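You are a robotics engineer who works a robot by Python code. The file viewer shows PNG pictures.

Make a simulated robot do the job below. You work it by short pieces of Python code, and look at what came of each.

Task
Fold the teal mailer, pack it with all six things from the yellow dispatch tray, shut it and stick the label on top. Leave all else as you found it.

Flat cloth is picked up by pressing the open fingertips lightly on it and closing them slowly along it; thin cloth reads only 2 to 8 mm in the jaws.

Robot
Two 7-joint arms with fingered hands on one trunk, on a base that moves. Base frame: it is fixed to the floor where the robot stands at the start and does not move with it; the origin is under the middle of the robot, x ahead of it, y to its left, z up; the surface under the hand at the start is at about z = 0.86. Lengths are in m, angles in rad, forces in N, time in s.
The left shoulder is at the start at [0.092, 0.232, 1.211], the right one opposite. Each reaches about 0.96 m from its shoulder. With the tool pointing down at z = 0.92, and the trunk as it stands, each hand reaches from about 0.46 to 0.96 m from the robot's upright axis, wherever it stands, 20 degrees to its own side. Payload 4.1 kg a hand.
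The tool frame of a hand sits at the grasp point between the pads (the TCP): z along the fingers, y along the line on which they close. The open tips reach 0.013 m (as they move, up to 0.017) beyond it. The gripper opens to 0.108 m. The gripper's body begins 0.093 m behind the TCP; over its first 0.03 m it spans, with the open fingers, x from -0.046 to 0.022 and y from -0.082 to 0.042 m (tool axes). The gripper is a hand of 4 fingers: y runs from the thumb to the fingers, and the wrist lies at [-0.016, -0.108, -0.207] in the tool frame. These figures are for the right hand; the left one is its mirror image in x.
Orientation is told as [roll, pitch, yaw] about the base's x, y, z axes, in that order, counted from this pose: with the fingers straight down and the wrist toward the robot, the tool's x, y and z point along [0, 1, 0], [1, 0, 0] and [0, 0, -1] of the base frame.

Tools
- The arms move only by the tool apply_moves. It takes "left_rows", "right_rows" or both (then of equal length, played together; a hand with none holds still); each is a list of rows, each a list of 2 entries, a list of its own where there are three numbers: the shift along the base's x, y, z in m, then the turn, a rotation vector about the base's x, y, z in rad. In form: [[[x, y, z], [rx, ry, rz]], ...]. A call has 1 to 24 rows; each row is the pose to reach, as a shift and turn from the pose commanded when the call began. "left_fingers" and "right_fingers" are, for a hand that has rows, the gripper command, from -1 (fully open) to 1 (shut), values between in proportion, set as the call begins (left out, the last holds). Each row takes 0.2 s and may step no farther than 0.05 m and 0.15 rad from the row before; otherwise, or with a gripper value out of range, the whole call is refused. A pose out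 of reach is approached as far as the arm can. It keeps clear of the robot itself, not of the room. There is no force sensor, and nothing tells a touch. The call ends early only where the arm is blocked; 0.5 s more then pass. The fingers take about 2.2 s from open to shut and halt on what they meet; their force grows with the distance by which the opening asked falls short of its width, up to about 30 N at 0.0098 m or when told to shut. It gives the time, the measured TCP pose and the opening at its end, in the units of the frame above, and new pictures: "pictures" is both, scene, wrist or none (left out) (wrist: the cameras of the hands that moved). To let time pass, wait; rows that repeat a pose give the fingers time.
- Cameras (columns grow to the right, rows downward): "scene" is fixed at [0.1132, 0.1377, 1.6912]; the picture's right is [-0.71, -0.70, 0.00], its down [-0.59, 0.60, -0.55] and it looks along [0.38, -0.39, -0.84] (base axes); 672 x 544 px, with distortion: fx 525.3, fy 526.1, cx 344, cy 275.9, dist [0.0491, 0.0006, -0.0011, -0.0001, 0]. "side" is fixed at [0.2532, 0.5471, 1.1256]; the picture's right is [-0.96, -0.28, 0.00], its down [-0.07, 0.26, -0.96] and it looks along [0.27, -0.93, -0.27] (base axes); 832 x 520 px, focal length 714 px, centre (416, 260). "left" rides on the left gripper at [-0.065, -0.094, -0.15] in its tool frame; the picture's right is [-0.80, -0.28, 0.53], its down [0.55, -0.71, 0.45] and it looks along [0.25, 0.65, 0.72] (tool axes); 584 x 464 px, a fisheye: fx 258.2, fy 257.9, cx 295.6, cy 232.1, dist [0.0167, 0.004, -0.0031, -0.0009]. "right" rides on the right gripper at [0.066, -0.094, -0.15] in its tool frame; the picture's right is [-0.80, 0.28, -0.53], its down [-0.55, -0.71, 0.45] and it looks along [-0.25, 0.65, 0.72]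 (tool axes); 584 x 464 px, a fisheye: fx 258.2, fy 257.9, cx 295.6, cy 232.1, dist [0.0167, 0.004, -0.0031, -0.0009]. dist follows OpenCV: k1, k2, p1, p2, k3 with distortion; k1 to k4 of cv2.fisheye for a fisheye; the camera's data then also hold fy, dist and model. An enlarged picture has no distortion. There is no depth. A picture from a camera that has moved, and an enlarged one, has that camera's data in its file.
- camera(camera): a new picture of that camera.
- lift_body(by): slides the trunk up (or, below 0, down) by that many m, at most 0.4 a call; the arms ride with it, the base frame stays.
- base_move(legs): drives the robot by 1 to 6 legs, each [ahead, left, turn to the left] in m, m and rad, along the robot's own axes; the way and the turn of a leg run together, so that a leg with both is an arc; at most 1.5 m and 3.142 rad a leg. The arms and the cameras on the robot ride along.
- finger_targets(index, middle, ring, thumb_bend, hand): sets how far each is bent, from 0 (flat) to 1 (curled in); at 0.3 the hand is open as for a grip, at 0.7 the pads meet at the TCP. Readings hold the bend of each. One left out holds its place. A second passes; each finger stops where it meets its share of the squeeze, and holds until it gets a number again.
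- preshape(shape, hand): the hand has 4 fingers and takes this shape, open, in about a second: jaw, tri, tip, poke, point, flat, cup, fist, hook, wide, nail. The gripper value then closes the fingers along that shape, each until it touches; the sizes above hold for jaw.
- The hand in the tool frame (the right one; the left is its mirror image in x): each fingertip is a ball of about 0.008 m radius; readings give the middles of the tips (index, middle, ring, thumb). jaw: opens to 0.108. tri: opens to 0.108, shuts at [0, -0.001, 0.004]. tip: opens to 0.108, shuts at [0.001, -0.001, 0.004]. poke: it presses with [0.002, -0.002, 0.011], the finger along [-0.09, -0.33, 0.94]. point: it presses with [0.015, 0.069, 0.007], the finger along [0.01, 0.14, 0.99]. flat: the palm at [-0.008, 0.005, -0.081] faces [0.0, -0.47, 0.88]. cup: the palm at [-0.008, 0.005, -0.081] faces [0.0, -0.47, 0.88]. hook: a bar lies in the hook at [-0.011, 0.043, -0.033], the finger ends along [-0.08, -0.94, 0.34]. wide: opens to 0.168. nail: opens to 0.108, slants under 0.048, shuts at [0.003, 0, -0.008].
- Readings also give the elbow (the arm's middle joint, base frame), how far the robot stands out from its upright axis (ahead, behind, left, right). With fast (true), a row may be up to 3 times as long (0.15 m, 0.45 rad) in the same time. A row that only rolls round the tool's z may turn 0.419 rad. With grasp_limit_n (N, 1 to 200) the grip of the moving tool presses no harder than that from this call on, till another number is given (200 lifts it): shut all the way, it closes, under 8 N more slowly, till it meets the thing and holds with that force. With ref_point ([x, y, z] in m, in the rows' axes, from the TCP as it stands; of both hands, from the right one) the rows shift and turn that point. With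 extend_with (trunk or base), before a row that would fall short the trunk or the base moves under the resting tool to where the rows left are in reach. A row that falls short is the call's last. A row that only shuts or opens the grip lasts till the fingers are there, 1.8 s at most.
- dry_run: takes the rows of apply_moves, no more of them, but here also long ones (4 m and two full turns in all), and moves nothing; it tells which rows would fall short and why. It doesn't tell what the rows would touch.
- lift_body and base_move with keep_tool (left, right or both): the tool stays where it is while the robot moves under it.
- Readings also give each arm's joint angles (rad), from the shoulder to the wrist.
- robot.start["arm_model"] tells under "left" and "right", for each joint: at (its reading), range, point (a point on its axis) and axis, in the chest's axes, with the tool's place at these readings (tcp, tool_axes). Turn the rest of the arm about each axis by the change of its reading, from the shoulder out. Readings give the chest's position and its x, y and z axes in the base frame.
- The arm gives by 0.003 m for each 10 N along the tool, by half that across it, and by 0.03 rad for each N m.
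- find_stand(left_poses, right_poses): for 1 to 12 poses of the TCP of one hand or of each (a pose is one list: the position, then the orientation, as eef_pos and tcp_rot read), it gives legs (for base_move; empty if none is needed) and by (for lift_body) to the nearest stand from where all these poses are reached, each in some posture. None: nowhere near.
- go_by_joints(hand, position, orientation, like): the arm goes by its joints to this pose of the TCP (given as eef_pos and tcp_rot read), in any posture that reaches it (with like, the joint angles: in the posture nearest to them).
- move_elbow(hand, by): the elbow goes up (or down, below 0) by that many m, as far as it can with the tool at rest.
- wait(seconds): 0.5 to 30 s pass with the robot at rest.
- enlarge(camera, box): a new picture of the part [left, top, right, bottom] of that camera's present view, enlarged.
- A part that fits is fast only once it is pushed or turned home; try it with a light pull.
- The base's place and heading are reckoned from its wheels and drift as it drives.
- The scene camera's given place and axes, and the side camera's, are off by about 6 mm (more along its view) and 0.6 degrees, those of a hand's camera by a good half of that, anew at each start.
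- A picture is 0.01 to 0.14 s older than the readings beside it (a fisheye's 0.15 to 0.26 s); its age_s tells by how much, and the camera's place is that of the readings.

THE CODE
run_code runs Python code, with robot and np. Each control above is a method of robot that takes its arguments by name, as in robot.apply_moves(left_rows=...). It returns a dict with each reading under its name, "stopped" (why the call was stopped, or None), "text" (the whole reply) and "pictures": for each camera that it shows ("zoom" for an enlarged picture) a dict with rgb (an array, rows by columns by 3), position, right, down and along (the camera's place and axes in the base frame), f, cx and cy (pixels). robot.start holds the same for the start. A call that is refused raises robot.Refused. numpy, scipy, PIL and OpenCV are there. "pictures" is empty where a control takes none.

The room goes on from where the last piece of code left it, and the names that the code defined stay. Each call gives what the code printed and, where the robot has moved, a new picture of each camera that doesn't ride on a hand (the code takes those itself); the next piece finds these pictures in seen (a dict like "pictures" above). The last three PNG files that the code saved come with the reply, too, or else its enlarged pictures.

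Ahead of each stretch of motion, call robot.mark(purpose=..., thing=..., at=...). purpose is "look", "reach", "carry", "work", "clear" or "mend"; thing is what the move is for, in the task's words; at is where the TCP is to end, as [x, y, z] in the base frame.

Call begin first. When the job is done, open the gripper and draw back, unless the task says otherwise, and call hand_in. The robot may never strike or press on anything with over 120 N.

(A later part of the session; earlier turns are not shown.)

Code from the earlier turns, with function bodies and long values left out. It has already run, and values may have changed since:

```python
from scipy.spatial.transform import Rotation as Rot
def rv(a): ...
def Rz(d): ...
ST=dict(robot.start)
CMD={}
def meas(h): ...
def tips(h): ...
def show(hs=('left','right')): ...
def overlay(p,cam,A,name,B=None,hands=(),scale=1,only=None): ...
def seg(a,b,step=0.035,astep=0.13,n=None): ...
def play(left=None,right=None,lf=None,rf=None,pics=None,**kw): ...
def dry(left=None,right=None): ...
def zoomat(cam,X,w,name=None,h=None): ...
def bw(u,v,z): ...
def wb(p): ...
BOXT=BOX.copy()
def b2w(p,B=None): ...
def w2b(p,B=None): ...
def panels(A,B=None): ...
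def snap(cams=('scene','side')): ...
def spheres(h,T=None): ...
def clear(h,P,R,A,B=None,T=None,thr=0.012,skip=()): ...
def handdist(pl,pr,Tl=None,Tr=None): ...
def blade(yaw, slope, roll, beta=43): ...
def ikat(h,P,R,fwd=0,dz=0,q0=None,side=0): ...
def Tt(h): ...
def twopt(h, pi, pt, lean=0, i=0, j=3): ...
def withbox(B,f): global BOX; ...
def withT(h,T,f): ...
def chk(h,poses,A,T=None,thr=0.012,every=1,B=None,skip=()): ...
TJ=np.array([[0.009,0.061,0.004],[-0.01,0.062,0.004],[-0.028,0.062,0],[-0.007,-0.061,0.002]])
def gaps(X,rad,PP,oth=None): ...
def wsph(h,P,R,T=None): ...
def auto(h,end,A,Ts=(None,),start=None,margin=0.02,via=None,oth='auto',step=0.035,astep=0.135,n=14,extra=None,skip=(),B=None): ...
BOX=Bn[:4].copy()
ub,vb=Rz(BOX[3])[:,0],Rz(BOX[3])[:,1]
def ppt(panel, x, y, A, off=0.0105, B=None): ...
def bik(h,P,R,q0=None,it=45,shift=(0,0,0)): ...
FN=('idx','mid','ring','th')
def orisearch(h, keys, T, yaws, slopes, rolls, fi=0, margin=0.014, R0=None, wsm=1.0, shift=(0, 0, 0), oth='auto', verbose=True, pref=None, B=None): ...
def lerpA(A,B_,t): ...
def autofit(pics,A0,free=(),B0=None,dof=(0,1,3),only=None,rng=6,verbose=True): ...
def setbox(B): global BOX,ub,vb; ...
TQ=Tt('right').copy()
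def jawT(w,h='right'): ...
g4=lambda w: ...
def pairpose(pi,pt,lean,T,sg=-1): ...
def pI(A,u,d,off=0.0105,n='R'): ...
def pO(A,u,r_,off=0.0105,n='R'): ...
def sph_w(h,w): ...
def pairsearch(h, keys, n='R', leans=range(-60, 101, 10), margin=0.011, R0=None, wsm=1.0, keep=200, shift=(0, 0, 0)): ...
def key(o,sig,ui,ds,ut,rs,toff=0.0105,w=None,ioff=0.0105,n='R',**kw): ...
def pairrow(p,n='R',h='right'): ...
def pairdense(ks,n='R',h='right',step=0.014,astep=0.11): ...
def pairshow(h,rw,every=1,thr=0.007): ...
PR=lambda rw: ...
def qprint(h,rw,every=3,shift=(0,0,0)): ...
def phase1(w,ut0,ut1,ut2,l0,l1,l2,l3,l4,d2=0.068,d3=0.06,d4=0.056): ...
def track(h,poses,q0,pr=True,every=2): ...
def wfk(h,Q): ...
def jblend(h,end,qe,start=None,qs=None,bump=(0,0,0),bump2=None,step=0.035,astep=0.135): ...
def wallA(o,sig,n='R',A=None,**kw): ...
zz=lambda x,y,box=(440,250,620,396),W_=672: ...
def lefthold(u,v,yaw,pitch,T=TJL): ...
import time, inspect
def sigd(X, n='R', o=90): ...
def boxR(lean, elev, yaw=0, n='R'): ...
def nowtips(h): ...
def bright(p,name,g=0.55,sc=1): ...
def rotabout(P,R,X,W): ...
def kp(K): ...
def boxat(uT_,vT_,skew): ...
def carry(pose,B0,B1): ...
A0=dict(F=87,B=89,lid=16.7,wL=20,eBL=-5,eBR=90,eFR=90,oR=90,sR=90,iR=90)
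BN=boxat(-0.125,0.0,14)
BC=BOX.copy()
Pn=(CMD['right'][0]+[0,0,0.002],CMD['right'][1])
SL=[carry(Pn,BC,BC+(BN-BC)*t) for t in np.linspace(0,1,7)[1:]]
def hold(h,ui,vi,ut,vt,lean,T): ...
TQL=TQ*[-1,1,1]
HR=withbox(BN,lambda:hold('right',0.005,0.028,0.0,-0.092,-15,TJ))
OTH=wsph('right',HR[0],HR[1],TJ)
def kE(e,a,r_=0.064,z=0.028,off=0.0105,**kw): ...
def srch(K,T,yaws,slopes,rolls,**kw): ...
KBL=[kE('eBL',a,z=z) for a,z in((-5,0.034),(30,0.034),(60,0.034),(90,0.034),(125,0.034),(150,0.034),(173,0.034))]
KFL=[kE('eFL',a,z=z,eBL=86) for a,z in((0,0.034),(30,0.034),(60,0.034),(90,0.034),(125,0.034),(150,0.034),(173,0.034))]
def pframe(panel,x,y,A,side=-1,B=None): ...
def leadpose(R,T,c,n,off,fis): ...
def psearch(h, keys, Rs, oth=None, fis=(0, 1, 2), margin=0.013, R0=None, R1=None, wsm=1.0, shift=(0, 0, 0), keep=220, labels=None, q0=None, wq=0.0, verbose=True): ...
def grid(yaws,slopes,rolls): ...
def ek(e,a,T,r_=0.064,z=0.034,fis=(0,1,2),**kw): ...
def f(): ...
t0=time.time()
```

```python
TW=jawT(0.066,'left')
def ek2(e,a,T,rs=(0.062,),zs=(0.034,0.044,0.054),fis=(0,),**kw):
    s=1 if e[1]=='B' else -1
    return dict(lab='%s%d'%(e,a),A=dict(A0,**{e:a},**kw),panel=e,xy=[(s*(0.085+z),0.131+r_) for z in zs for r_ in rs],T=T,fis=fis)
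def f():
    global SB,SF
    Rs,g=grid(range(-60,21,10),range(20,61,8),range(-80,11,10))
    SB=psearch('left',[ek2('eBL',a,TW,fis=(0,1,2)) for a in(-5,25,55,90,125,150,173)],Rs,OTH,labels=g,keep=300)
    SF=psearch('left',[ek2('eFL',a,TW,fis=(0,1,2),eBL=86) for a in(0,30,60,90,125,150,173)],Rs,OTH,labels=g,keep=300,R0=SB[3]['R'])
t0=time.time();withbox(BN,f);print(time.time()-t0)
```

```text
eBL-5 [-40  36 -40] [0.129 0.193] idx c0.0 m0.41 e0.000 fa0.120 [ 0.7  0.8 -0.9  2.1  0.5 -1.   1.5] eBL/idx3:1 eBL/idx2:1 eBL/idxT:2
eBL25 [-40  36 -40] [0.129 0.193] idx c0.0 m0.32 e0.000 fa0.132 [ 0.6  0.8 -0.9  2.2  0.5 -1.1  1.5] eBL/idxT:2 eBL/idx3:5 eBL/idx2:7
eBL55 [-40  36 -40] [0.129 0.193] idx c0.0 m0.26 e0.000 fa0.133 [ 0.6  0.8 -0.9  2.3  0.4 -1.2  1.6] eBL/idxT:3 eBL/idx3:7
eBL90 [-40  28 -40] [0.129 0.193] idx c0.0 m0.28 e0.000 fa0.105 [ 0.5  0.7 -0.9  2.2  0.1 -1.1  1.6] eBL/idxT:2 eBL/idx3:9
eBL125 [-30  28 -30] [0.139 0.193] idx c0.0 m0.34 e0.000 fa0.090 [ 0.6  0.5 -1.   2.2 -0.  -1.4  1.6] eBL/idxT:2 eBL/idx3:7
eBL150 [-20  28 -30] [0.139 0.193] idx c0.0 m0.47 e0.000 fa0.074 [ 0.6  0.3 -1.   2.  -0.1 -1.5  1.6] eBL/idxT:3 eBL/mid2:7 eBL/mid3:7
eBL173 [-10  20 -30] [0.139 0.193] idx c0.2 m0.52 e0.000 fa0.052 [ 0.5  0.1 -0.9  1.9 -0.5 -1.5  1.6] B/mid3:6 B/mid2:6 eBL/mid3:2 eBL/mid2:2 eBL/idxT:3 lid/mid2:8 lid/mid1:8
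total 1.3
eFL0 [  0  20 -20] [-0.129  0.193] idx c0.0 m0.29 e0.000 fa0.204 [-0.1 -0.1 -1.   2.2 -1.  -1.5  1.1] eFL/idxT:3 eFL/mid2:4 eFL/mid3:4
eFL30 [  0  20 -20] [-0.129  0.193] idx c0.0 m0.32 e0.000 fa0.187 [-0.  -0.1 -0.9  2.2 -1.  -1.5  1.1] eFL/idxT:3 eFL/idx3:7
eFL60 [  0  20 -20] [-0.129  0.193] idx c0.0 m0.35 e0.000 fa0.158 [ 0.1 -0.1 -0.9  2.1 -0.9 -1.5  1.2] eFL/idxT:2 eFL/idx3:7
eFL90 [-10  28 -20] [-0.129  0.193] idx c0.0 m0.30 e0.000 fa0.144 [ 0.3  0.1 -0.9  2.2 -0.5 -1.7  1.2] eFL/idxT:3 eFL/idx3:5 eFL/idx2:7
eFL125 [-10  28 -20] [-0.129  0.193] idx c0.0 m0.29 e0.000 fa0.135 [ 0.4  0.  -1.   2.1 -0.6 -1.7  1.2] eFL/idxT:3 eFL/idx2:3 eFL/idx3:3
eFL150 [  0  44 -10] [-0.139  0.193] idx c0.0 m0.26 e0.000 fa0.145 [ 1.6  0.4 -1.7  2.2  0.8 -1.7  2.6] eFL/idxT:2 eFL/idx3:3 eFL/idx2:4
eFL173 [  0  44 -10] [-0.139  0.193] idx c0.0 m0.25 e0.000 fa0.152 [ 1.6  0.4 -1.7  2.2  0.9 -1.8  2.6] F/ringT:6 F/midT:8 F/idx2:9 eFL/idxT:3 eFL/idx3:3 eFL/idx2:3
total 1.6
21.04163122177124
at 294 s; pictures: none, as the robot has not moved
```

```python
A0e=dict(A0,eBL=88,eFL=88)
def sk(o,sig,T,us=(-0.064,-0.05,-0.036),ds=(0.06,),fis=(0,1,2),off=0.0105):
    return dict(lab='o%d s%d'%(o,sig),A=wallA(o,sig,'L',A0e),panel='iL',xy=[(u,0.2123+d) for u in us for d in ds],T=T,fis=fis,off=off,touch=('sL','oL'))
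def f():
    global SW,RW62
    RW62=pairrow(dict(o=90,ioff=0.0095,toff=0.011,sig=62,ui=-0.030,d=0.059,ut=-0.045,r=0.059,lean=59.3,w=0.066),'L','left')
    Rs,g=grid(range(-120,31,12),range(-50,31,10),range(-90,91,15))
    print(g[np.argmin([Rot.from_matrix(R@RW62['R'].T).magnitude() for R in Rs])])
    SW=psearch('left',[sk(0,0,TW),sk(12,0,TW),sk(30,0,TW),sk(55,0,TW),sk(90,0,TW),sk(90,30,TW,us=(-0.05,-0.036))],Rs,OTH,labels=g,keep=400,R1=RW62['R'],wq=0.3)
t0=time.time();withbox(BN,f);print(time.time()-t0)
```

```text
[-72   0   0]
o0 s0 [-60 -30 -45] [-0.064  0.272] idx c0.0 m0.91 e0.000 fa0.136 [-0.   0.6 -0.7  1.6  0.1  0.9  1.1] iL/idx3:0 iL/idx2:0 iL/mid2:1
o12 s0 [-60 -30 -45] [-0.064  0.272] idx c0.0 m0.81 e0.000 fa0.124 [-0.1  0.6 -0.7  1.7  0.1  0.8  1.1] iL/idxT:3 iL/idx3:4 iL/idx2:5
o30 s0 [-72 -20 -30] [-0.064  0.272] idx c0.0 m0.61 e0.000 fa0.083 [ 0.1  0.9 -0.8  1.9  0.1  0.6  1. ] iL/idxT:3 iL/mid2:4 iL/mid3:4
o55 s0 [-72 -10 -30] [-0.064  0.272] idx c0.0 m0.39 e0.000 fa0.104 [ 0.2  1.  -0.8  2.1  0.1  0.2  1.2] iL/idxT:2 iL/idx3:7
o90 s0 [-72   0 -15] [-0.05   0.272] idx c0.0 m0.30 e0.000 fa0.147 [ 0.5  1.  -1.   2.2  0.  -0.2  1.2] iL/idxT:2 iL/midT:8
o90 s30 [-72   0 -15] [-0.036  0.272] idx c0.0 m0.35 e0.000 fa0.134 [ 0.6  0.9 -1.   2.2  0.1 -0.2  1.1] iL/idxT:3 iL/midT:5
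total 2.8
21.720930576324463
at 294 s; pictures: none, as the robot has not moved
```

```python
def wk(lid,w,T,off=0.0105,B=89): return dict(lab='lid%d w%d'%(lid,w),A=dict(A0,lid=lid,wL=w,B=B),panel='wL',xy=[(0.275,0.163)],T=T,fis=(0,1,2),side=1,off=off,touch=('lid',))
def f():
    global SL_,SB,SF
    Rs,g=grid(range(-60,21,10),range(-20,41,10),range(-80,11,10))
    SL_=psearch('left',[wk(16.7,20,TW),wk(-7,7,TW),wk(-32,-6,TW,B=87)],Rs,OTH,labels=g,keep=500,R0=CMD['left'][1],R1=blade(-45,30,-45),wsm=2)
    Rs,g=grid(range(-70,11,10),range(20,61,8),range(-80,11,10))
    kw=dict(lid=-10,wL=0)
    SB=psearch('left',[ek2('eBL',a,TW,fis=(0,1,2),zs=(0.034,0.044),**kw) for a in(-5,25,55,90,125,150,173)],Rs,OTH,labels=g,keep=400,R0=SL_[-1]['R'],R1=blade(-10,25,-25))
    Rs,g=grid(range(-40,11,10),range(12,45,8),range(-50,11,10))
    SF=psearch('left',[ek2('eFL',a,TW,fis=(0,1,2),zs=(0.034,0.044),eBL=86,**kw) for a in(0,30,60,90,125,150,173)],Rs,OTH,labels=g,keep=400,R0=SB[3]['R'],wq=0.5)
t0=time.time();withbox(BN,f);print(time.time()-t0)
```

```text
lid16 w20 [-10  10 -10] [0.275 0.163] ring c0.6 m0.34 e0.000 fa0.121 [ 0.6  0.1 -0.9  2.1 -0.6 -1.7  1. ] wL/ring3:-2 wL/ring2:-2 wL/ringT:3
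lid-7 w7 [-20  20 -20] [0.275 0.163] ring c0.0 m0.27 e0.000 fa0.179 [ 1.   0.6 -1.1  2.2  0.1 -1.6  1.7] wL/ring3:2 wL/ring2:2 wL/ringT:2
lid-32 w-6 [-30  30 -30] [0.275 0.163] ring c0.0 m0.44 e0.000 fa0.202 [ 1.   0.8 -1.   2.1  0.5 -1.3  1.6] wL/ringT:2 wL/ring3:5 wL/midT:6
total 5.2
eBL-5 [-40  36 -40] [0.129 0.193] idx c0.0 m0.41 e0.000 fa0.129 [ 0.7  0.8 -0.9  2.1  0.5 -1.   1.5] eBL/idx3:1 eBL/idx2:1 eBL/idxT:2
eBL25 [-40  36 -40] [0.129 0.193] idx c0.0 m0.32 e0.000 fa0.146 [ 0.6  0.8 -0.9  2.2  0.5 -1.1  1.5] eBL/idxT:2 eBL/idx3:5 eBL/idx2:7
eBL55 [-40  36 -40] [0.129 0.193] idx c0.0 m0.26 e0.000 fa0.138 [ 0.6  0.8 -0.9  2.3  0.4 -1.2  1.6] eBL/idxT:3 eBL/idx3:7
eBL90 [-40  36 -40] [0.129 0.193] idx c0.0 m0.26 e0.000 fa0.118 [ 0.7  0.7 -1.   2.2  0.3 -1.2  1.6] eBL/idxT:2 eBL/idx3:8
eBL125 [-30  36 -40] [0.129 0.193] idx c0.0 m0.34 e0.000 fa0.094 [ 0.7  0.5 -1.   2.2  0.2 -1.5  1.7] eBL/idxT:2 eBL/idx3:7
eBL150 [-20  36 -30] [0.129 0.193] idx c0.0 m0.41 e0.000 fa0.085 [ 0.8  0.4 -1.1  2.1  0.1 -1.6  1.8] eBL/idxT:3 eBL/mid2:6 eBL/mid3:6
eBL173 [-10  28 -30] [0.129 0.193] idx c0.2 m0.41 e0.000 fa0.048 [ 0.6  0.2 -1.   1.9 -0.3 -1.6  1.6] B/mid3:5 B/mid2:5 B/mid1:8 eBL/mid3:1 eBL/mid2:1 eBL/idxT:3 lid/mid2:8 lid/mid1:8
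total 1.2
eFL0 [  0  28 -20] [-0.119  0.193] idx c0.0 m0.26 e0.000 fa0.195 [-0.1 -0.1 -0.9  2.2 -0.9 -1.6  1. ] eFL/mid3:2 eFL/mid2:2 eFL/idxT:3
eFL30 [  0  28 -20] [-0.119  0.193] idx c0.0 m0.29 e0.000 fa0.180 [ 0.  -0.1 -0.9  2.2 -0.9 -1.6  1. ] eFL/idxT:3 eFL/idx3:6
eFL60 [  0  28 -20] [-0.119  0.193] idx c0.0 m0.30 e0.000 fa0.153 [ 0.1 -0.1 -0.8  2.1 -0.8 -1.6  1.1] eFL/idxT:2 eFL/idx3:6 eFL/idx2:9
eFL90 [-10  28 -20] [-0.119  0.193] idx c0.0 m0.33 e0.000 fa0.138 [ 0.3  0.1 -0.9  2.2 -0.5 -1.7  1.2] eFL/idxT:3 eFL/idx3:5 eFL/idx2:7
eFL125 [-10  28 -30] [-0.129  0.193] idx c0.0 m0.36 e0.000 fa0.135 [ 0.3 -0.  -0.9  2.1 -0.6 -1.6  1.3] eFL/idxT:3 eFL/idx3:4 eFL/idx2:5
eFL150 [-10  28 -30] [-0.129  0.193] idx c0.1 m0.32 e0.000 fa0.144 [ 0.3 -0.1 -1.   2.1 -0.7 -1.6  1.3] eFL/idx2:0 eFL/idx3:1 eFL/idxT:3
eFL173 [-10  28 -30] [-0.129  0.193] ring c0.0 m0.23 e0.000 fa0.160 [ 0.3 -0.2 -1.   2.  -0.7 -1.7  1.4] F/idx2:6 F/idx3:8 eFL/ringT:3 eFL/midT:3 eFL/ring3:5
total 1.3
15.088015794754028
at 294 s; pictures: none, as the robot has not moved
```

```python
def pk(panel,xy,A,g,off=0.0105,side=-1,fis=(0,1,2)): return dict(panel=panel,xy=np.array(xy,float),A=A,R=g if np.shape(g)==(3,3) else blade(*g),off=off,side=side,fis=fis)
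def pdense(K,T,step=0.018,astep=0.11):
    def at(a,b,t):
        A=lerpA(a['A'],b['A'],t);R=rv(Rot.from_matrix(b['R']@a['R'].T).as_rotvec()*t)@a['R'];xy=a['xy']*(1-t)+b['xy']*t
        c,n=pframe(a['panel'],xy[0],xy[1],A,a['side']);return leadpose(R,T,c,n,a['off']*(1-t)+b['off']*t,a['fis']),A
    out=[at(K[0],K[0],0)]
    for a,b in zip(K,K[1:]):
        ps=[at(a,b,t)[0] for t in np.linspace(0,1,5)];L=sum(np.linalg.norm(x[0]+x[1]@T[0]-y[0]-y[1]@T[0]) for x,y in zip(ps,ps[1:]))
        n=max(1,int(np.ceil(max(L/step,Rot.from_matrix(b['R']@a['R'].T).magnitude()/astep)-0.15)));out+=[at(a,b,j/n) for j in range(1,n+1)]
    return out
def pshow(h,D,T,oth=None,every=1,thr=0.008,keysA=(),q0=None):
    q=np.array(ST[h+'_joint angles'] if q0 is None else q0)
    for i,((P,R),A) in enumerate(D):
        Q,e,m,pts=bik(h,P[None],R[None],q0=q,it=25 if i else 70);dq=np.abs(Q[0]-q).max();q=Q[0]
        if i%every==0 or i==len(D)-1:
            S=wsph(h,P,R,T);hd='' if oth is None else (np.linalg.norm(S[:,None,:3]-oth[None,:,:3],axis=2)-S[:,3][:,None]-oth[:,3]).min()
            print(i,[round(A.get(k,0)) for k in keysA],wb(P+R@T[0]).round(3),'e%.3f m%.2f dq%.2f'%(e[0],m[0],dq),clear(h,P,R,A,T=T,thr=thr),'oth%.3f'%hd if hd!='' and hd<0.035 else '')
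    return q
def wingpush():
    g=(-25,15,-30);xy=(0.272,0.165)
    return pdense([pk('wL',xy,A0,g,0.04,1),pk('wL',xy,A0,g,0.0105,1),pk('wL',xy,dict(A0,lid=-7,wL=7),(-28,20,-32),0.0105,1),pk('wL',xy,dict(A0,lid=-34,wL=-6,B=87),(-32,28,-35),0.0105,1)],TW,step=0.022)
DW=withbox(BN,wingpush);withbox(BN,lambda:pshow('left',DW,TW,OTH,keysA=('lid','wL')))
TLn=Tt('left');PL,RL=CMD['left']
up=[(PL+[0,0,0.008],RL),(PL+[0,0,0.028]-0.002*ub,RL)]
Lp=auto('left',DW[0][0],dict(A0,F=87),Ts=(TLn,TW),start=up[-1],via=[[0,0,0.1],[0,0,0.05]],margin=0.02)
Lq=up+Lp;print(len(Lq))
ns=max(5,len(Lq)-6)
Rq=[Pn]*ns+SL
for i in range(max(len(Lq),len(Rq))):
    P,R=Lq[min(i,len(Lq)-1)];t=np.clip((i-ns+1)/6,0,1);Bk=BC+(BN-BC)*t
    print(i,wb(P+TLn@R.T)[[0,3]].round(3).tolist(),clear('left',P,R,A0,B=Bk,T=TLn,thr=0.02),'|',clear('left',P,R,A0,B=Bk,T=TW,thr=0.02),handdist((P,R),Rq[min(i,len(Rq)-1)],TW)[2])
dry(left=Lq,right=Rq)
```

```text
0 [17, 20] [-0.002  0.115  0.187] e0.000 m0.17 dq1.23  
1 [17, 20] [0.011 0.12  0.191] e0.000 m0.18 dq0.06 wL/ring2:4 wL/ring3:7 wL/ring1:8 
2 [17, 20] [0.025 0.125 0.195] e0.000 m0.19 dq0.04 wL/ring2:-9 wL/ring3:-8 wL/mid2:-5 
3 [9, 16] [0.041 0.126 0.201] e0.000 m0.21 dq0.11 wL/ring2:-6 wL/ring3:-6 wL/mid2:-2 
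4 [1, 11] [0.059 0.128 0.206] e0.000 m0.23 dq0.11 wL/ring3:-3 wL/ring2:-3 wL/mid2:1 
5 [-7, 7] [0.077 0.129 0.207] e0.000 m0.27 dq0.11 wL/ring3:-1 wL/ring2:-1 wL/ringT:2 
6 [-16, 3] [0.1   0.13  0.204] e0.000 m0.32 dq0.14 wL/ring3:2 wL/ring2:2 wL/ringT:2 
7 [-25, -2] [0.122 0.131 0.198] e0.000 m0.38 dq0.12 wL/ringT:3 wL/ring3:4 wL/ring2:5 
8 [-34, -6] [0.142 0.132 0.187] e0.000 m0.45 dq0.10 wL/ringT:2 wL/ring3:5 wL/midT:7 
auto: worst shortfall mm 0.0 min gap 20.0 [-0.  0. -0. -0. -0.  0. -0.  0. -0. -0. -0.  0.]
10
0 [[-0.028, 0.003, 0.014], [-0.113, 0.03, 0.044]] base/midT:-1 base/ringT:1 base/idxT:1 F/th2:11 F/th3:17 F/thT:18 table/midT:4 | base/midT:5 base/idxT:6 base/ringT:7 F/th2:15 table/midT:9 0.073
1 [[-0.03, 0.003, 0.034], [-0.115, 0.03, 0.064]] base/midT:19 F/th3:19 F/thT:19 |  0.071
2 [[-0.028, 0.014, 0.054], [-0.117, 0.037, 0.074]]  |  0.089
3 [[-0.025, 0.026, 0.075], [-0.117, 0.045, 0.084]]  |  0.1
4 [[-0.024, 0.039, 0.096], [-0.117, 0.053, 0.095]]  |  0.11
5 [[-0.023, 0.052, 0.116], [-0.116, 0.06, 0.105]]  |  0.124
6 [[-0.022, 0.065, 0.137], [-0.114, 0.067, 0.116]]  |  0.14
7 [[-0.023, 0.079, 0.157], [-0.112, 0.074, 0.126]]  |  0.157
8 [[-0.024, 0.093, 0.177], [-0.109, 0.081, 0.138]]  |  0.175
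9 [[-0.027, 0.107, 0.196], [-0.106, 0.088, 0.149]] wL/ring3:18 wL/ring2:18 |  0.193
10 [[-0.027, 0.107, 0.196], [-0.106, 0.088, 0.149]] wL/ring3:9 wL/ring2:9 wL/ringT:12 | wL/ring2:18 wL/ring1:19 0.197
every row is in reach
left fingertips at the last pose, as now bent (base frame): [[0.232, -0.068, 1.056], [0.235, -0.051, 1.047], [0.24, -0.033, 1.043], [0.15, -0.065, 1.01]]
right fingertips at the last pose, as now bent (base frame): [[0.201, -0.309, 0.89], [0.218, -0.306, 0.897], [0.233, -0.304, 0.906], [0.21, -0.327, 0.895]]
at 294 s; pictures: scene, side
```

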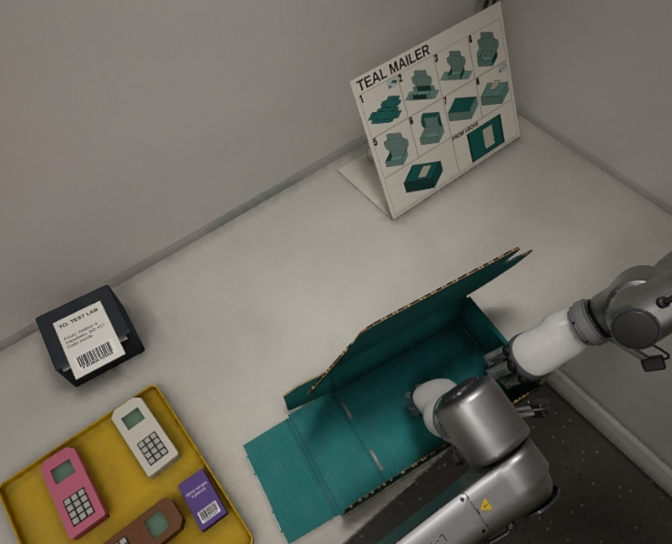

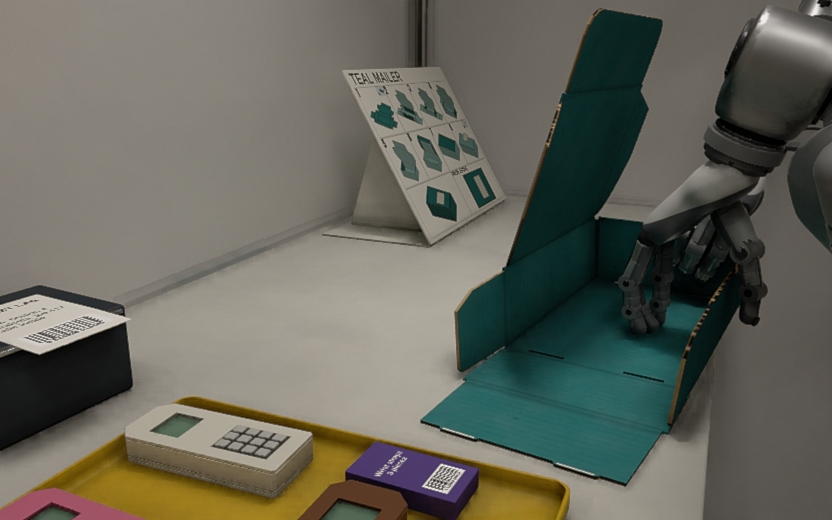

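```python
ss=lambda n:[(3*t*t-2*t**3)*0.6+0.4*t for t in np.linspace(0,1,n+1)[1:]]
SL=[carry(Pn,BC,BC+(BN-BC)*t) for t in ss(7)]
Rq=[Pn]*5+SL
robot.mark(purpose='carry',thing='teal mailer',at=[float(a) for a in SL[-1][0]])
r=play(left=Lq,right=Rq,lf=g4(0.066))
show()
pc=snap()
Bn,An=autofit(pc,A0,free=('F','B','lid','wL'),B0=BN,rng=10)
overlay(pc['scene'],'scene',An,'o1.png',B=Bn,scale=2)
```

```text
left pos [0.1779, -0.0639, 1.029] rot [-32.3 -25.8   5.2] open 0.0657 jaw [0.45, 0.45, 0.46, 0.46] q [0.901, 0.588, -1.208, 2.414, -0.138, -1.669, 1.868] elbow [0.0654, 0.3481, 1.0013]
   err mm [-0.3 -1.2  0.4] deg [ 0.2  0.  -0.1]
right pos [0.2104, -0.318, 0.8964] rot [-19.9   0.7  96.6] open 0.0091 jaw [0.68, 0.69, 0.7, 0.67] q [1.599, 1.302, -1.881, 1.901, 2.405, -0.536, -1.604] elbow [-0.0929, -0.5471, 1.296]
   err mm [ 1.1 -0.1  0.4] deg [ 0.2  0.1 -0.1]
[ 0.243  -0.1839  0.8648  2.2632] T [-0.1117  0.0009] 9.9 {'F': 87.7, 'B': 84.7, 'lid': 21.2, 'wL': 17.5, 'eBL': -5.0, 'eBR': 90.0, 'eFR': 90.0, 'oR': 90.0, 'sR': 90.0, 'iR': 90.0} n [203, 219] med 0.47
at 297 s; pictures: scene, side, o1.png
```

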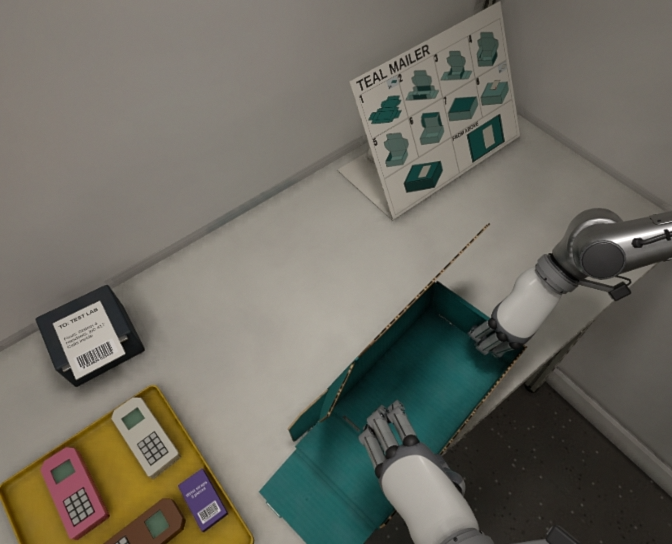

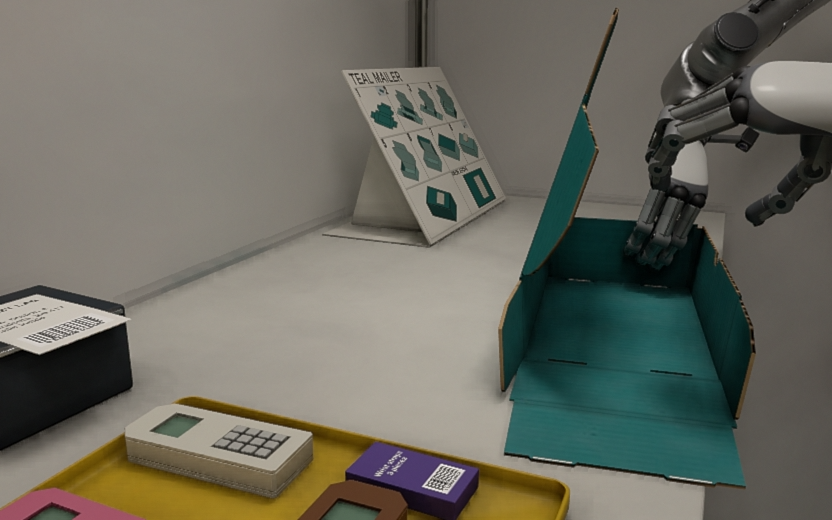

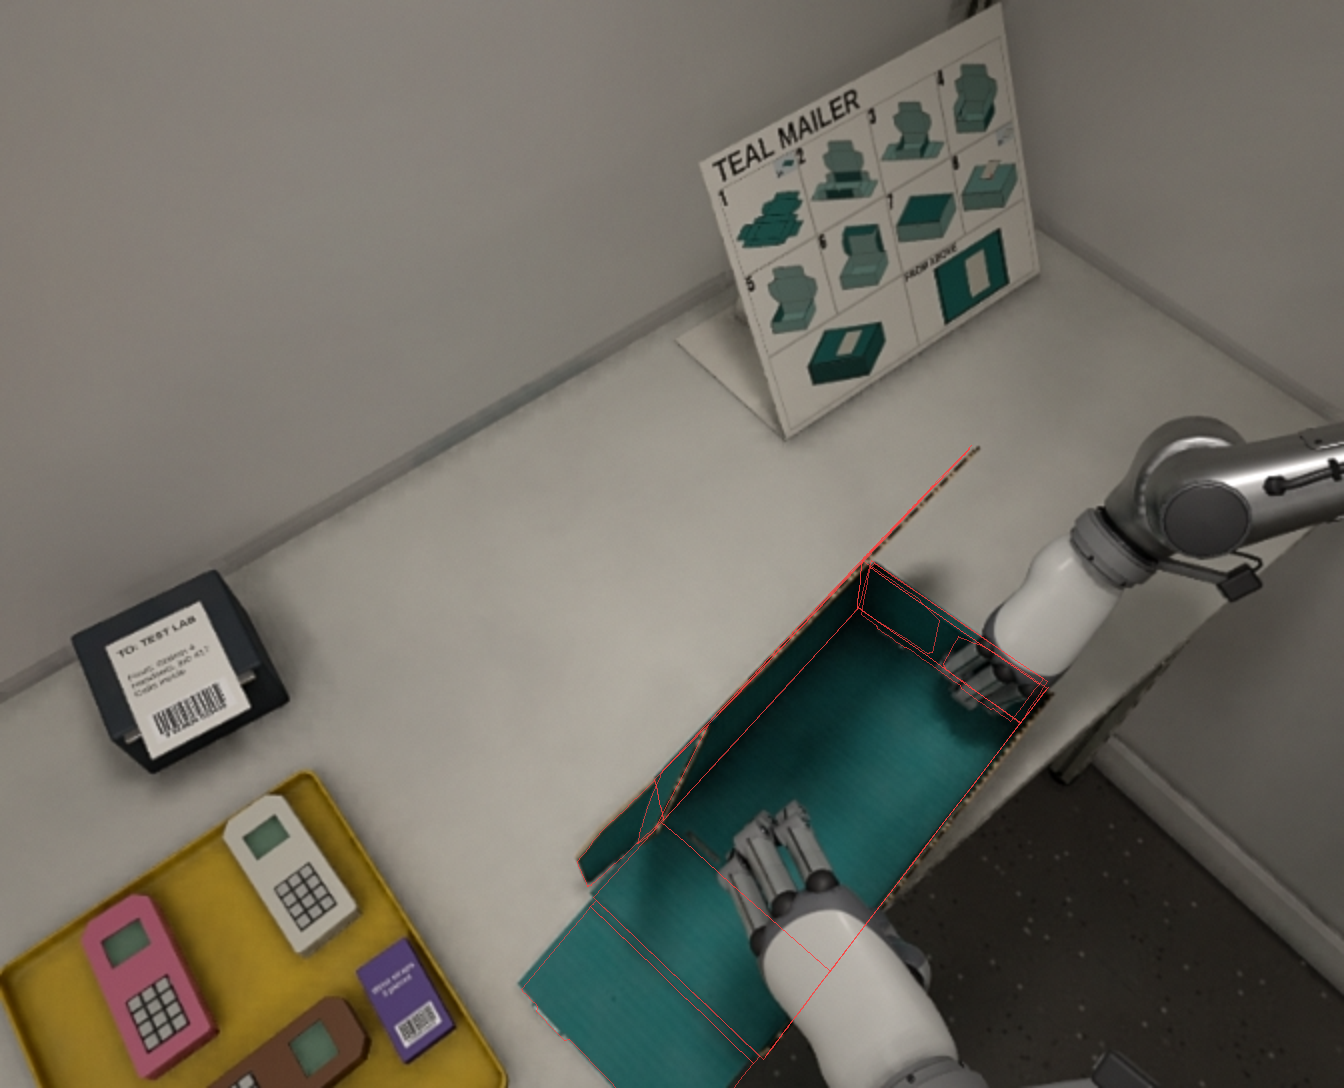

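```python
setbox(Bn);BC=BOX.copy();Pn=CMD['right']
BN=boxat(-0.125,0.0,14.5)
SL=[carry(Pn,BC,BC+(BN-BC)*t) for t in ss(3)]
robot.mark(purpose='carry',thing='teal mailer',at=[float(a) for a in SL[-1][0]])
r=play(right=SL)
pc=snap()
Bn,An=autofit(pc,dict(A0),free=('F','B','lid','wL','eBL','eFL'),B0=BN,rng=8)
overlay(pc['side'],'side',An,'o1.png',B=Bn,scale=2);show()
```

```text
[ 0.2312 -0.1823  0.8648  4.6478] T [-0.1236  0.0009] 12.3 {'F': 87.7, 'B': 85.8, 'lid': 19.6, 'wL': 19.2, 'eBL': -2.7, 'eBR': 90.0, 'eFR': 90.0, 'oR': 90.0, 'sR': 90.0, 'iR': 90.0, 'eFL': 0.6} n [216, 278] med 0.5
left pos [0.1779, -0.0642, 1.0288] rot [-32.3 -25.8   5.2] open 0.0657 jaw [0.45, 0.45, 0.46, 0.46] q [0.901, 0.588, -1.21, 2.414, -0.138, -1.669, 1.868] elbow [0.0654, 0.3481, 1.0013]
   err mm [-0.3 -1.5  0.2] deg [ 0.2  0.  -0.1]
right pos [0.2083, -0.3189, 0.8973] rot [-20.1   0.6 101.4] open 0.0092 jaw [0.68, 0.69, 0.69, 0.66] q [1.559, 1.304, -1.824, 1.873, 2.424, -0.618, -1.688] elbow [-0.0927, -0.5492, 1.2854]
   err mm [1.4 0.3 1.3] deg [0.4 0.  0.2]
at 299 s; pictures: scene, side, o1.png
```

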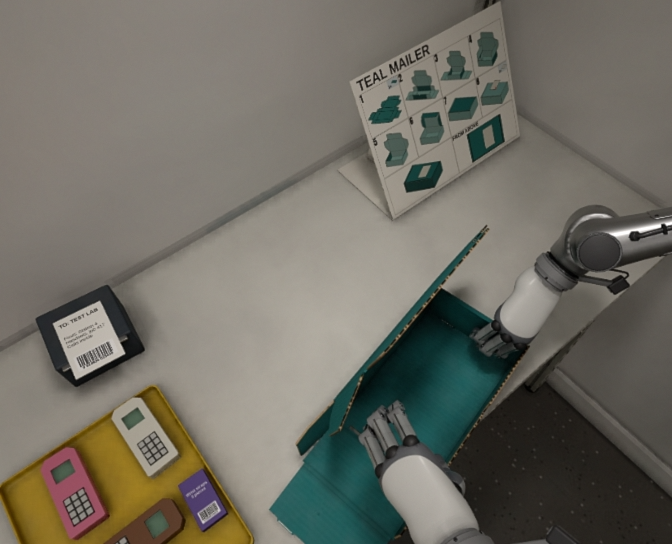

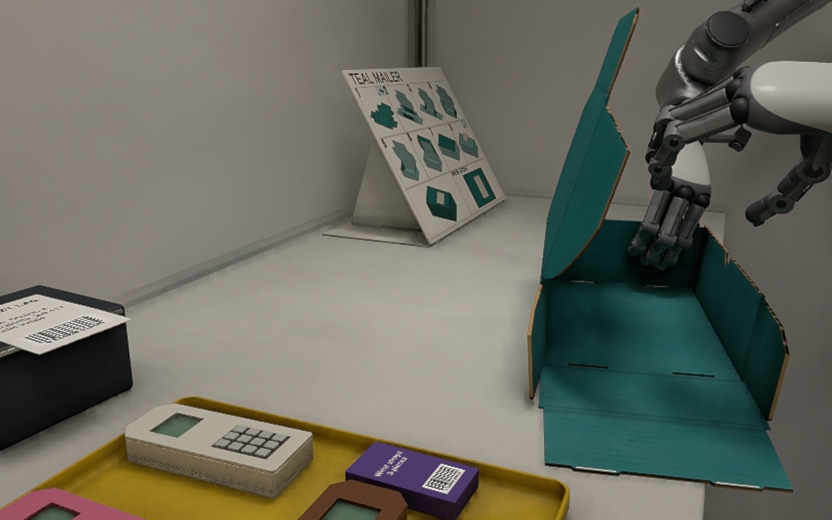

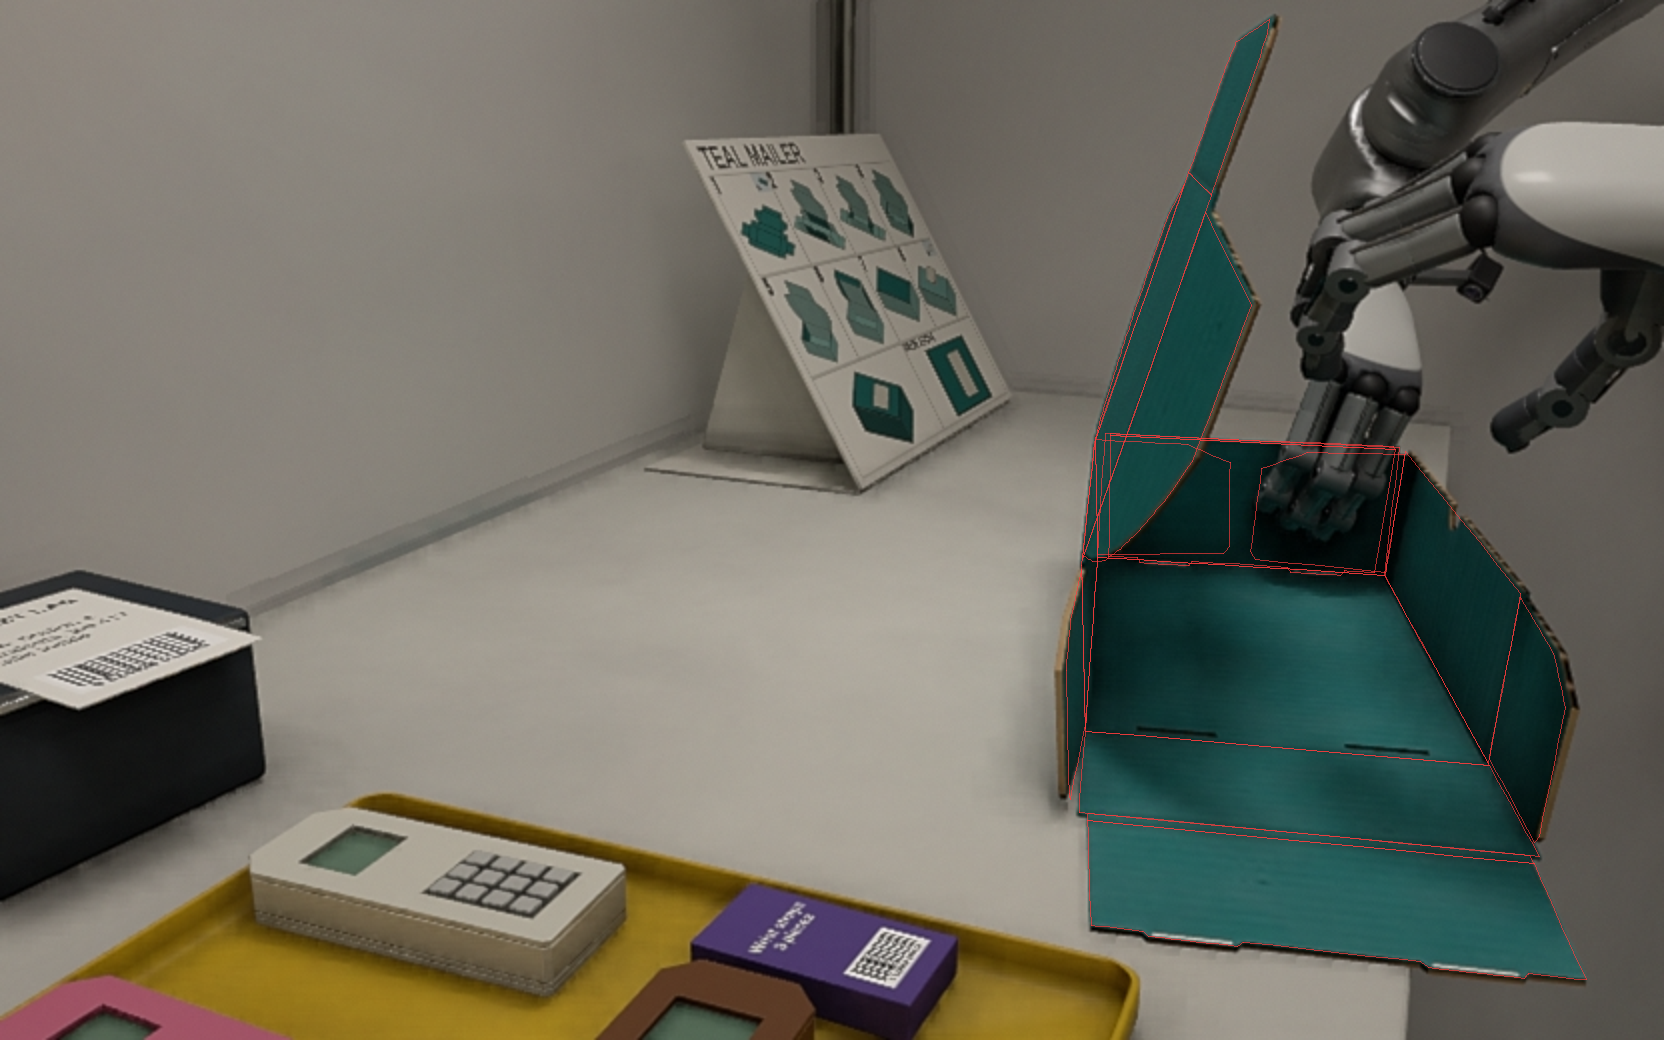

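```python
setbox(Bn);A0=dict(A0,F=87,B=87,lid=18.5,wL=19,eBL=-4)
HR=hold('right',0.005,0.028,0.0,-0.092,-15,TJ);OTH=wsph('right',HR[0],HR[1],TJ)
Pr,Rr=CMD['right']
rel=[(Pr,Rr),(Pr,Rr),(Pr+[0,0,0.004],Rr),(Pr+[0,0,0.03],Rr)]
hov=(HR[0]+[0,0,0.02],HR[1])
Rp=auto('right',hov,A0,Ts=(jawT(0.06,'right'),TJ),start=rel[-1],via=[[0,0,0.08],[0,0,0.1]],margin=0.014)
Rq=rel+Rp+[(HR[0]+[0,0,0.004],HR[1]),(HR[0]-[0,0,0.0075],HR[1])]
for i,(P,R) in enumerate(Rq):
    w=min(0.108,max(0.009,0.009+0.049*(0.2*i-0.1)));T=jawT(w,'right')
    print(i,round(w,3),wb(P+T@R.T)[[0,3]].round(3).tolist(),clear('right',P,R,A0,T=T,thr=0.012),handdist(meas('left'),(P,R),None,T)[2])
dry(right=Rq)
```

```text
auto: worst shortfall mm 0.2 min gap 13.8 [ 0.   -0.01  0.08 -0.   -0.   -0.   -0.    0.04  0.09 -0.   -0.    0.  ]
0 0.009 [[-0.044, -0.123, 0.029], [-0.033, -0.148, 0.033]] F/idx1:12 eFR/idxT:-1 eFR/midT:1 eFR/idx3:2 oR/idxT:1 oR/midT:4 oR/idx3:5 sR/idx2:9 sR/idx1:9 iR/idxT:-5 iR/midT:-2 iR/idx3:-2 0.198
1 0.014 [[-0.044, -0.121, 0.029], [-0.032, -0.15, 0.033]] F/idx1:12 eFR/idxT:2 eFR/midT:4 eFR/idx3:4 oR/idxT:4 oR/midT:6 oR/idx3:7 sR/idx2:10 sR/idx1:10 iR/idxT:-2 iR/midT:0 iR/idx3:0 0.198
2 0.024 [[-0.045, -0.116, 0.032], [-0.031, -0.155, 0.038]] eFR/idxT:6 eFR/idx3:8 eFR/midT:9 oR/idxT:9 oR/idx3:11 oR/midT:11 sR/idx2:11 sR/idx1:11 iR/idxT:2 iR/idx3:5 iR/midT:5 0.197
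3 0.034 [[-0.045, -0.111, 0.058], [-0.03, -0.159, 0.064]] eFR/idxT:11 sR/idx3:10 sR/idx2:10 iR/idxT:7 iR/idx3:9 iR/idx2:9 0.192
4 0.043 [[-0.039, -0.09, 0.084], [-0.024, -0.148, 0.09]] oR/thT:9 sR/thT:9 0.171
5 0.053 [[-0.031, -0.061, 0.102], [-0.018, -0.129, 0.108]]  0.141
6 0.063 [[-0.02, -0.027, 0.105], [-0.012, -0.105, 0.11]]  0.109
7 0.073 [[-0.01, 0.0, 0.087], [-0.006, -0.088, 0.09]]  0.091
8 0.083 [[-0.002, 0.015, 0.059], [-0.002, -0.083, 0.061]]  0.092
9 0.092 [[0.004, 0.022, 0.03], [0.0, -0.086, 0.03]]  0.102
10 0.102 [[0.005, 0.027, 0.014], [0.0, -0.091, 0.014]] base/idxT:1 base/thT:1 base/midT:6 table/idxT:6 0.11
11 0.108 [[0.005, 0.029, 0.003], [-0.0, -0.093, 0.003]] base/idxT:-6 base/thT:-6 base/midT:-5 table/idxT:-5 0.117
every row is in reach
right fingertips at the last pose, as now bent (base frame): [[0.231, -0.201, 0.861], [0.248, -0.205, 0.866], [0.265, -0.208, 0.874], [0.235, -0.223, 0.864]]
at 299 s; pictures: scene, side
```

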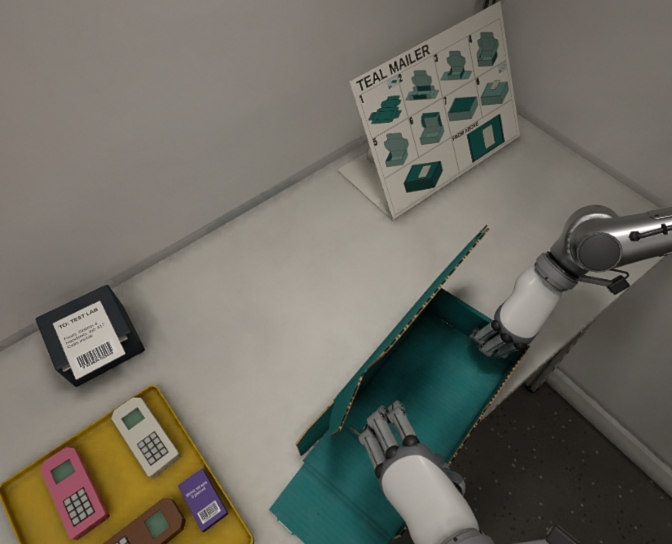

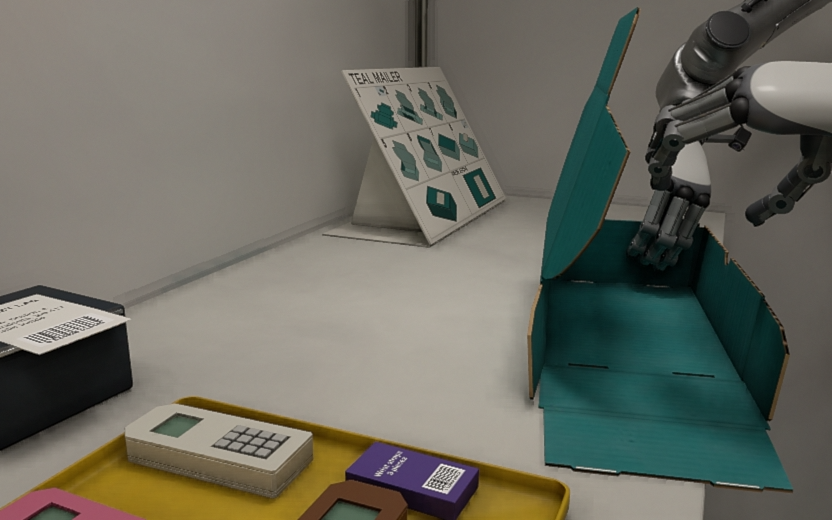

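```python
robot.mark(purpose='clear',thing='right wall of the teal mailer',at=[float(a) for a in Pr+[0,0,0.045]])
rel=[(Pr,Rr),(Pr,Rr),(Pr+[0,0,0.003],Rr),(Pr+[0,0,0.02],Rr),(Pr+[0,0,0.045],Rr)]
r=play(right=rel,rf=-1)
show(('right',))
z2=zoomat('side',bw(0.045,-0.125,0.003),50);bright(z2,'z2.png')
z3=zoomat('side',bw(-0.045,-0.125,0.003),50);bright(z3,'z3.png',g=0.45)
```

```text
right pos [0.2061, -0.3183, 0.9397] rot [-20.1   0.6 101.4] open 0.1048 jaw [0.31, 0.3, 0.3, 0.3] q [1.644, 1.346, -1.824, 1.899, 2.44, -0.675, -1.642] elbow [-0.1052, -0.5492, 1.3077]
   err mm [-0.8  0.9 -1.3] deg [0.4 0.  0.2]
at 302 s; pictures: scene, side, z2.png, z3.png
```

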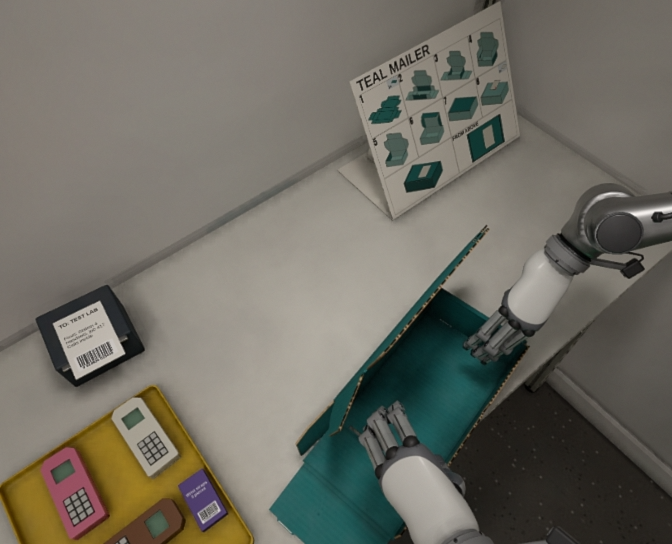

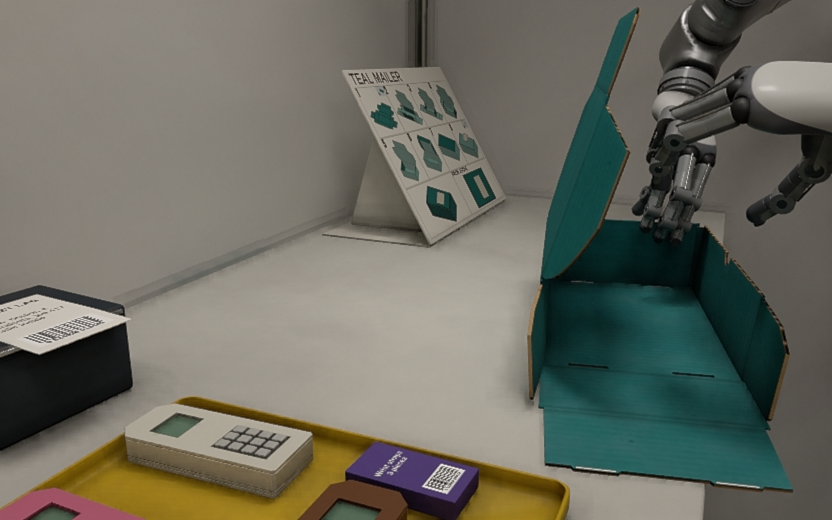

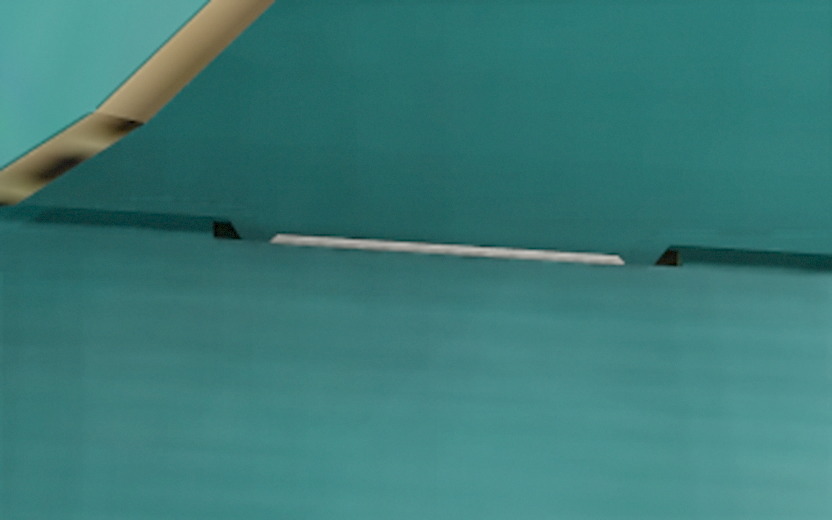

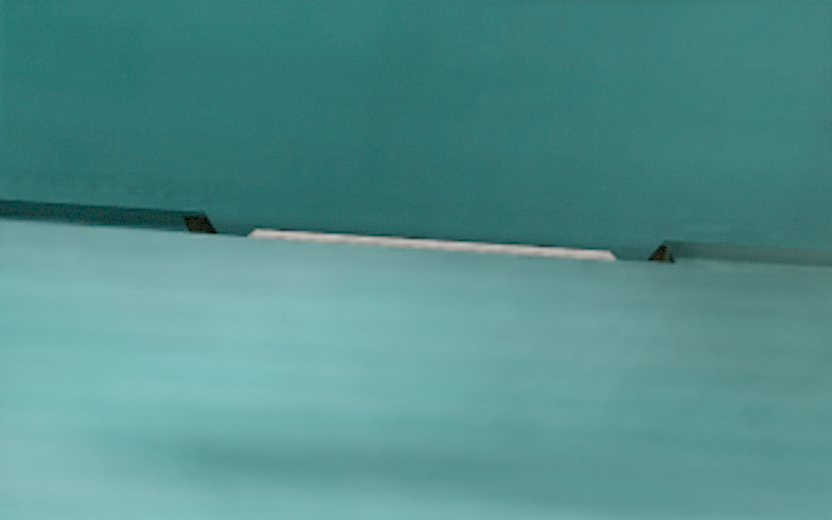

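```python
Pr,Rr=CMD['right']
Rp=auto('right',hov,A0,Ts=(TJ,),via=[[0,0,0.06],[0,0,0.1]],margin=0.022,step=0.03)
Rq=Rp+[(HR[0]+[0,0,0.004],HR[1]),(HR[0]-[0,0,0.0075],HR[1])]
chk('right',Rq,A0,T=TJ,thr=0.018)
def wingpush():
    g=(-25,15,-30);xy=(0.272,0.165)
    return pdense([pk('wL',xy,A0,g,0.02,1),pk('wL',xy,dict(A0,lid=-7,wL=7),(-28,20,-32),0.0125,1),pk('wL',xy,dict(A0,lid=-34,wL=-6,B=85),(-32,28,-35),0.0105,1)],TW,step=0.022)
DW=wingpush()
Lq=seg(CMD['left'],DW[0][0],0.02)+[d[0] for d in DW[1:]]
dry(left=Lq,right=Rq)
robot.mark(purpose='reach',thing='base of the teal mailer',at=[float(a) for a in HR[0]])
r=play(right=Rq)
show(('right',));print(wb(tips('right')).round(3))
robot.mark(purpose='work',thing='lid of the teal mailer',at=[float(a) for a in Lq[-1][0]])
r=play(left=Lq)
show(('left',))
pc=snap()
Bn,An=autofit(pc,dict(A0,lid=-34,wL=-6,B=85),free=('F','B','lid','wL'),rng=10)
overlay(pc['scene'],'scene',An,'o1.png',B=Bn,scale=2)
```

```text
auto: worst shortfall mm 0.1 min gap 21.9 [-0.    0.01  0.06 -0.01 -0.    0.   -0.    0.06  0.09 -0.01 -0.   -0.  ]
0 e0.000 m0.54 elb [-0.43 -0.44  0.29] 
1 e0.000 m0.51 elb [-0.41 -0.43  0.27] 
2 e0.000 m0.49 elb [-0.4  -0.42  0.27] 
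3 e0.000 m0.47 elb [-0.39 -0.41  0.27] 
4 e0.000 m0.48 elb [-0.38 -0.4   0.26] 
5 e0.000 m0.51 elb [-0.39 -0.39  0.24] 
6 e0.000 m0.55 elb [-0.39 -0.39  0.22] base/idxT:17 base/thT:17
7 e0.000 m0.56 elb [-0.39 -0.39  0.21] base/idxT:1 base/thT:1 base/midT:6 table/idxT:6
8 e0.000 m0.57 elb [-0.39 -0.39  0.2 ] base/idxT:-6 base/thT:-6 base/midT:-5 table/idxT:-5
every row is in reach
left fingertips at the last pose, as now bent (base frame): [[0.369, -0.038, 1.045], [0.371, -0.023, 1.036], [0.373, -0.005, 1.03], [0.29, -0.025, 1.023]]
right fingertips at the last pose, as now bent (base frame): [[0.235, -0.152, 0.863], [0.253, -0.154, 0.867], [0.268, -0.155, 0.876], [0.239, -0.275, 0.863]]
right pos [0.2372, -0.2131, 0.8728] rot [-15.   -2.6  85.3] open 0.1063 jaw [0.31, 0.3, 0.3, 0.3] q [1.698, 1.037, -2.046, 1.916, 2.286, -0.215, -1.136] elbow [-0.0147, -0.4824, 1.3027]
   err mm [0.7 1.1 6.9] deg [-0.3 -0.2  0. ]
[[ 0.007  0.029  0.01 ]
 [ 0.024  0.027  0.013]
 [ 0.039  0.026  0.023]
 [ 0.001 -0.095  0.011]]
left pos [0.3271, -0.0265, 1.0361] rot [-31.1 -12.2  -1.7] open 0.0656 jaw [0.45, 0.46, 0.45, 0.46] q [1.018, 0.801, -0.986, 2.059, 0.49, -1.145, 1.679] elbow [0.0761, 0.4059, 1.0878]
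   err mm [-1.5  1.1  0.2] deg [ 0.1 -0.2  0.2]
[ 0.2307 -0.1828  0.8648  4.5638] T [-0.1241  0.0003] 12.2 {'F': 88.2, 'B': 85.7, 'lid': -29.9, 'wL': -15.0, 'eBL': -4.0, 'eBR': 90.0, 'eFR': 90.0, 'oR': 90.0, 'sR': 90.0, 'iR': 90.0} n [235, 179] med 0.69
at 307 s; pictures: scene, side, o1.png
```

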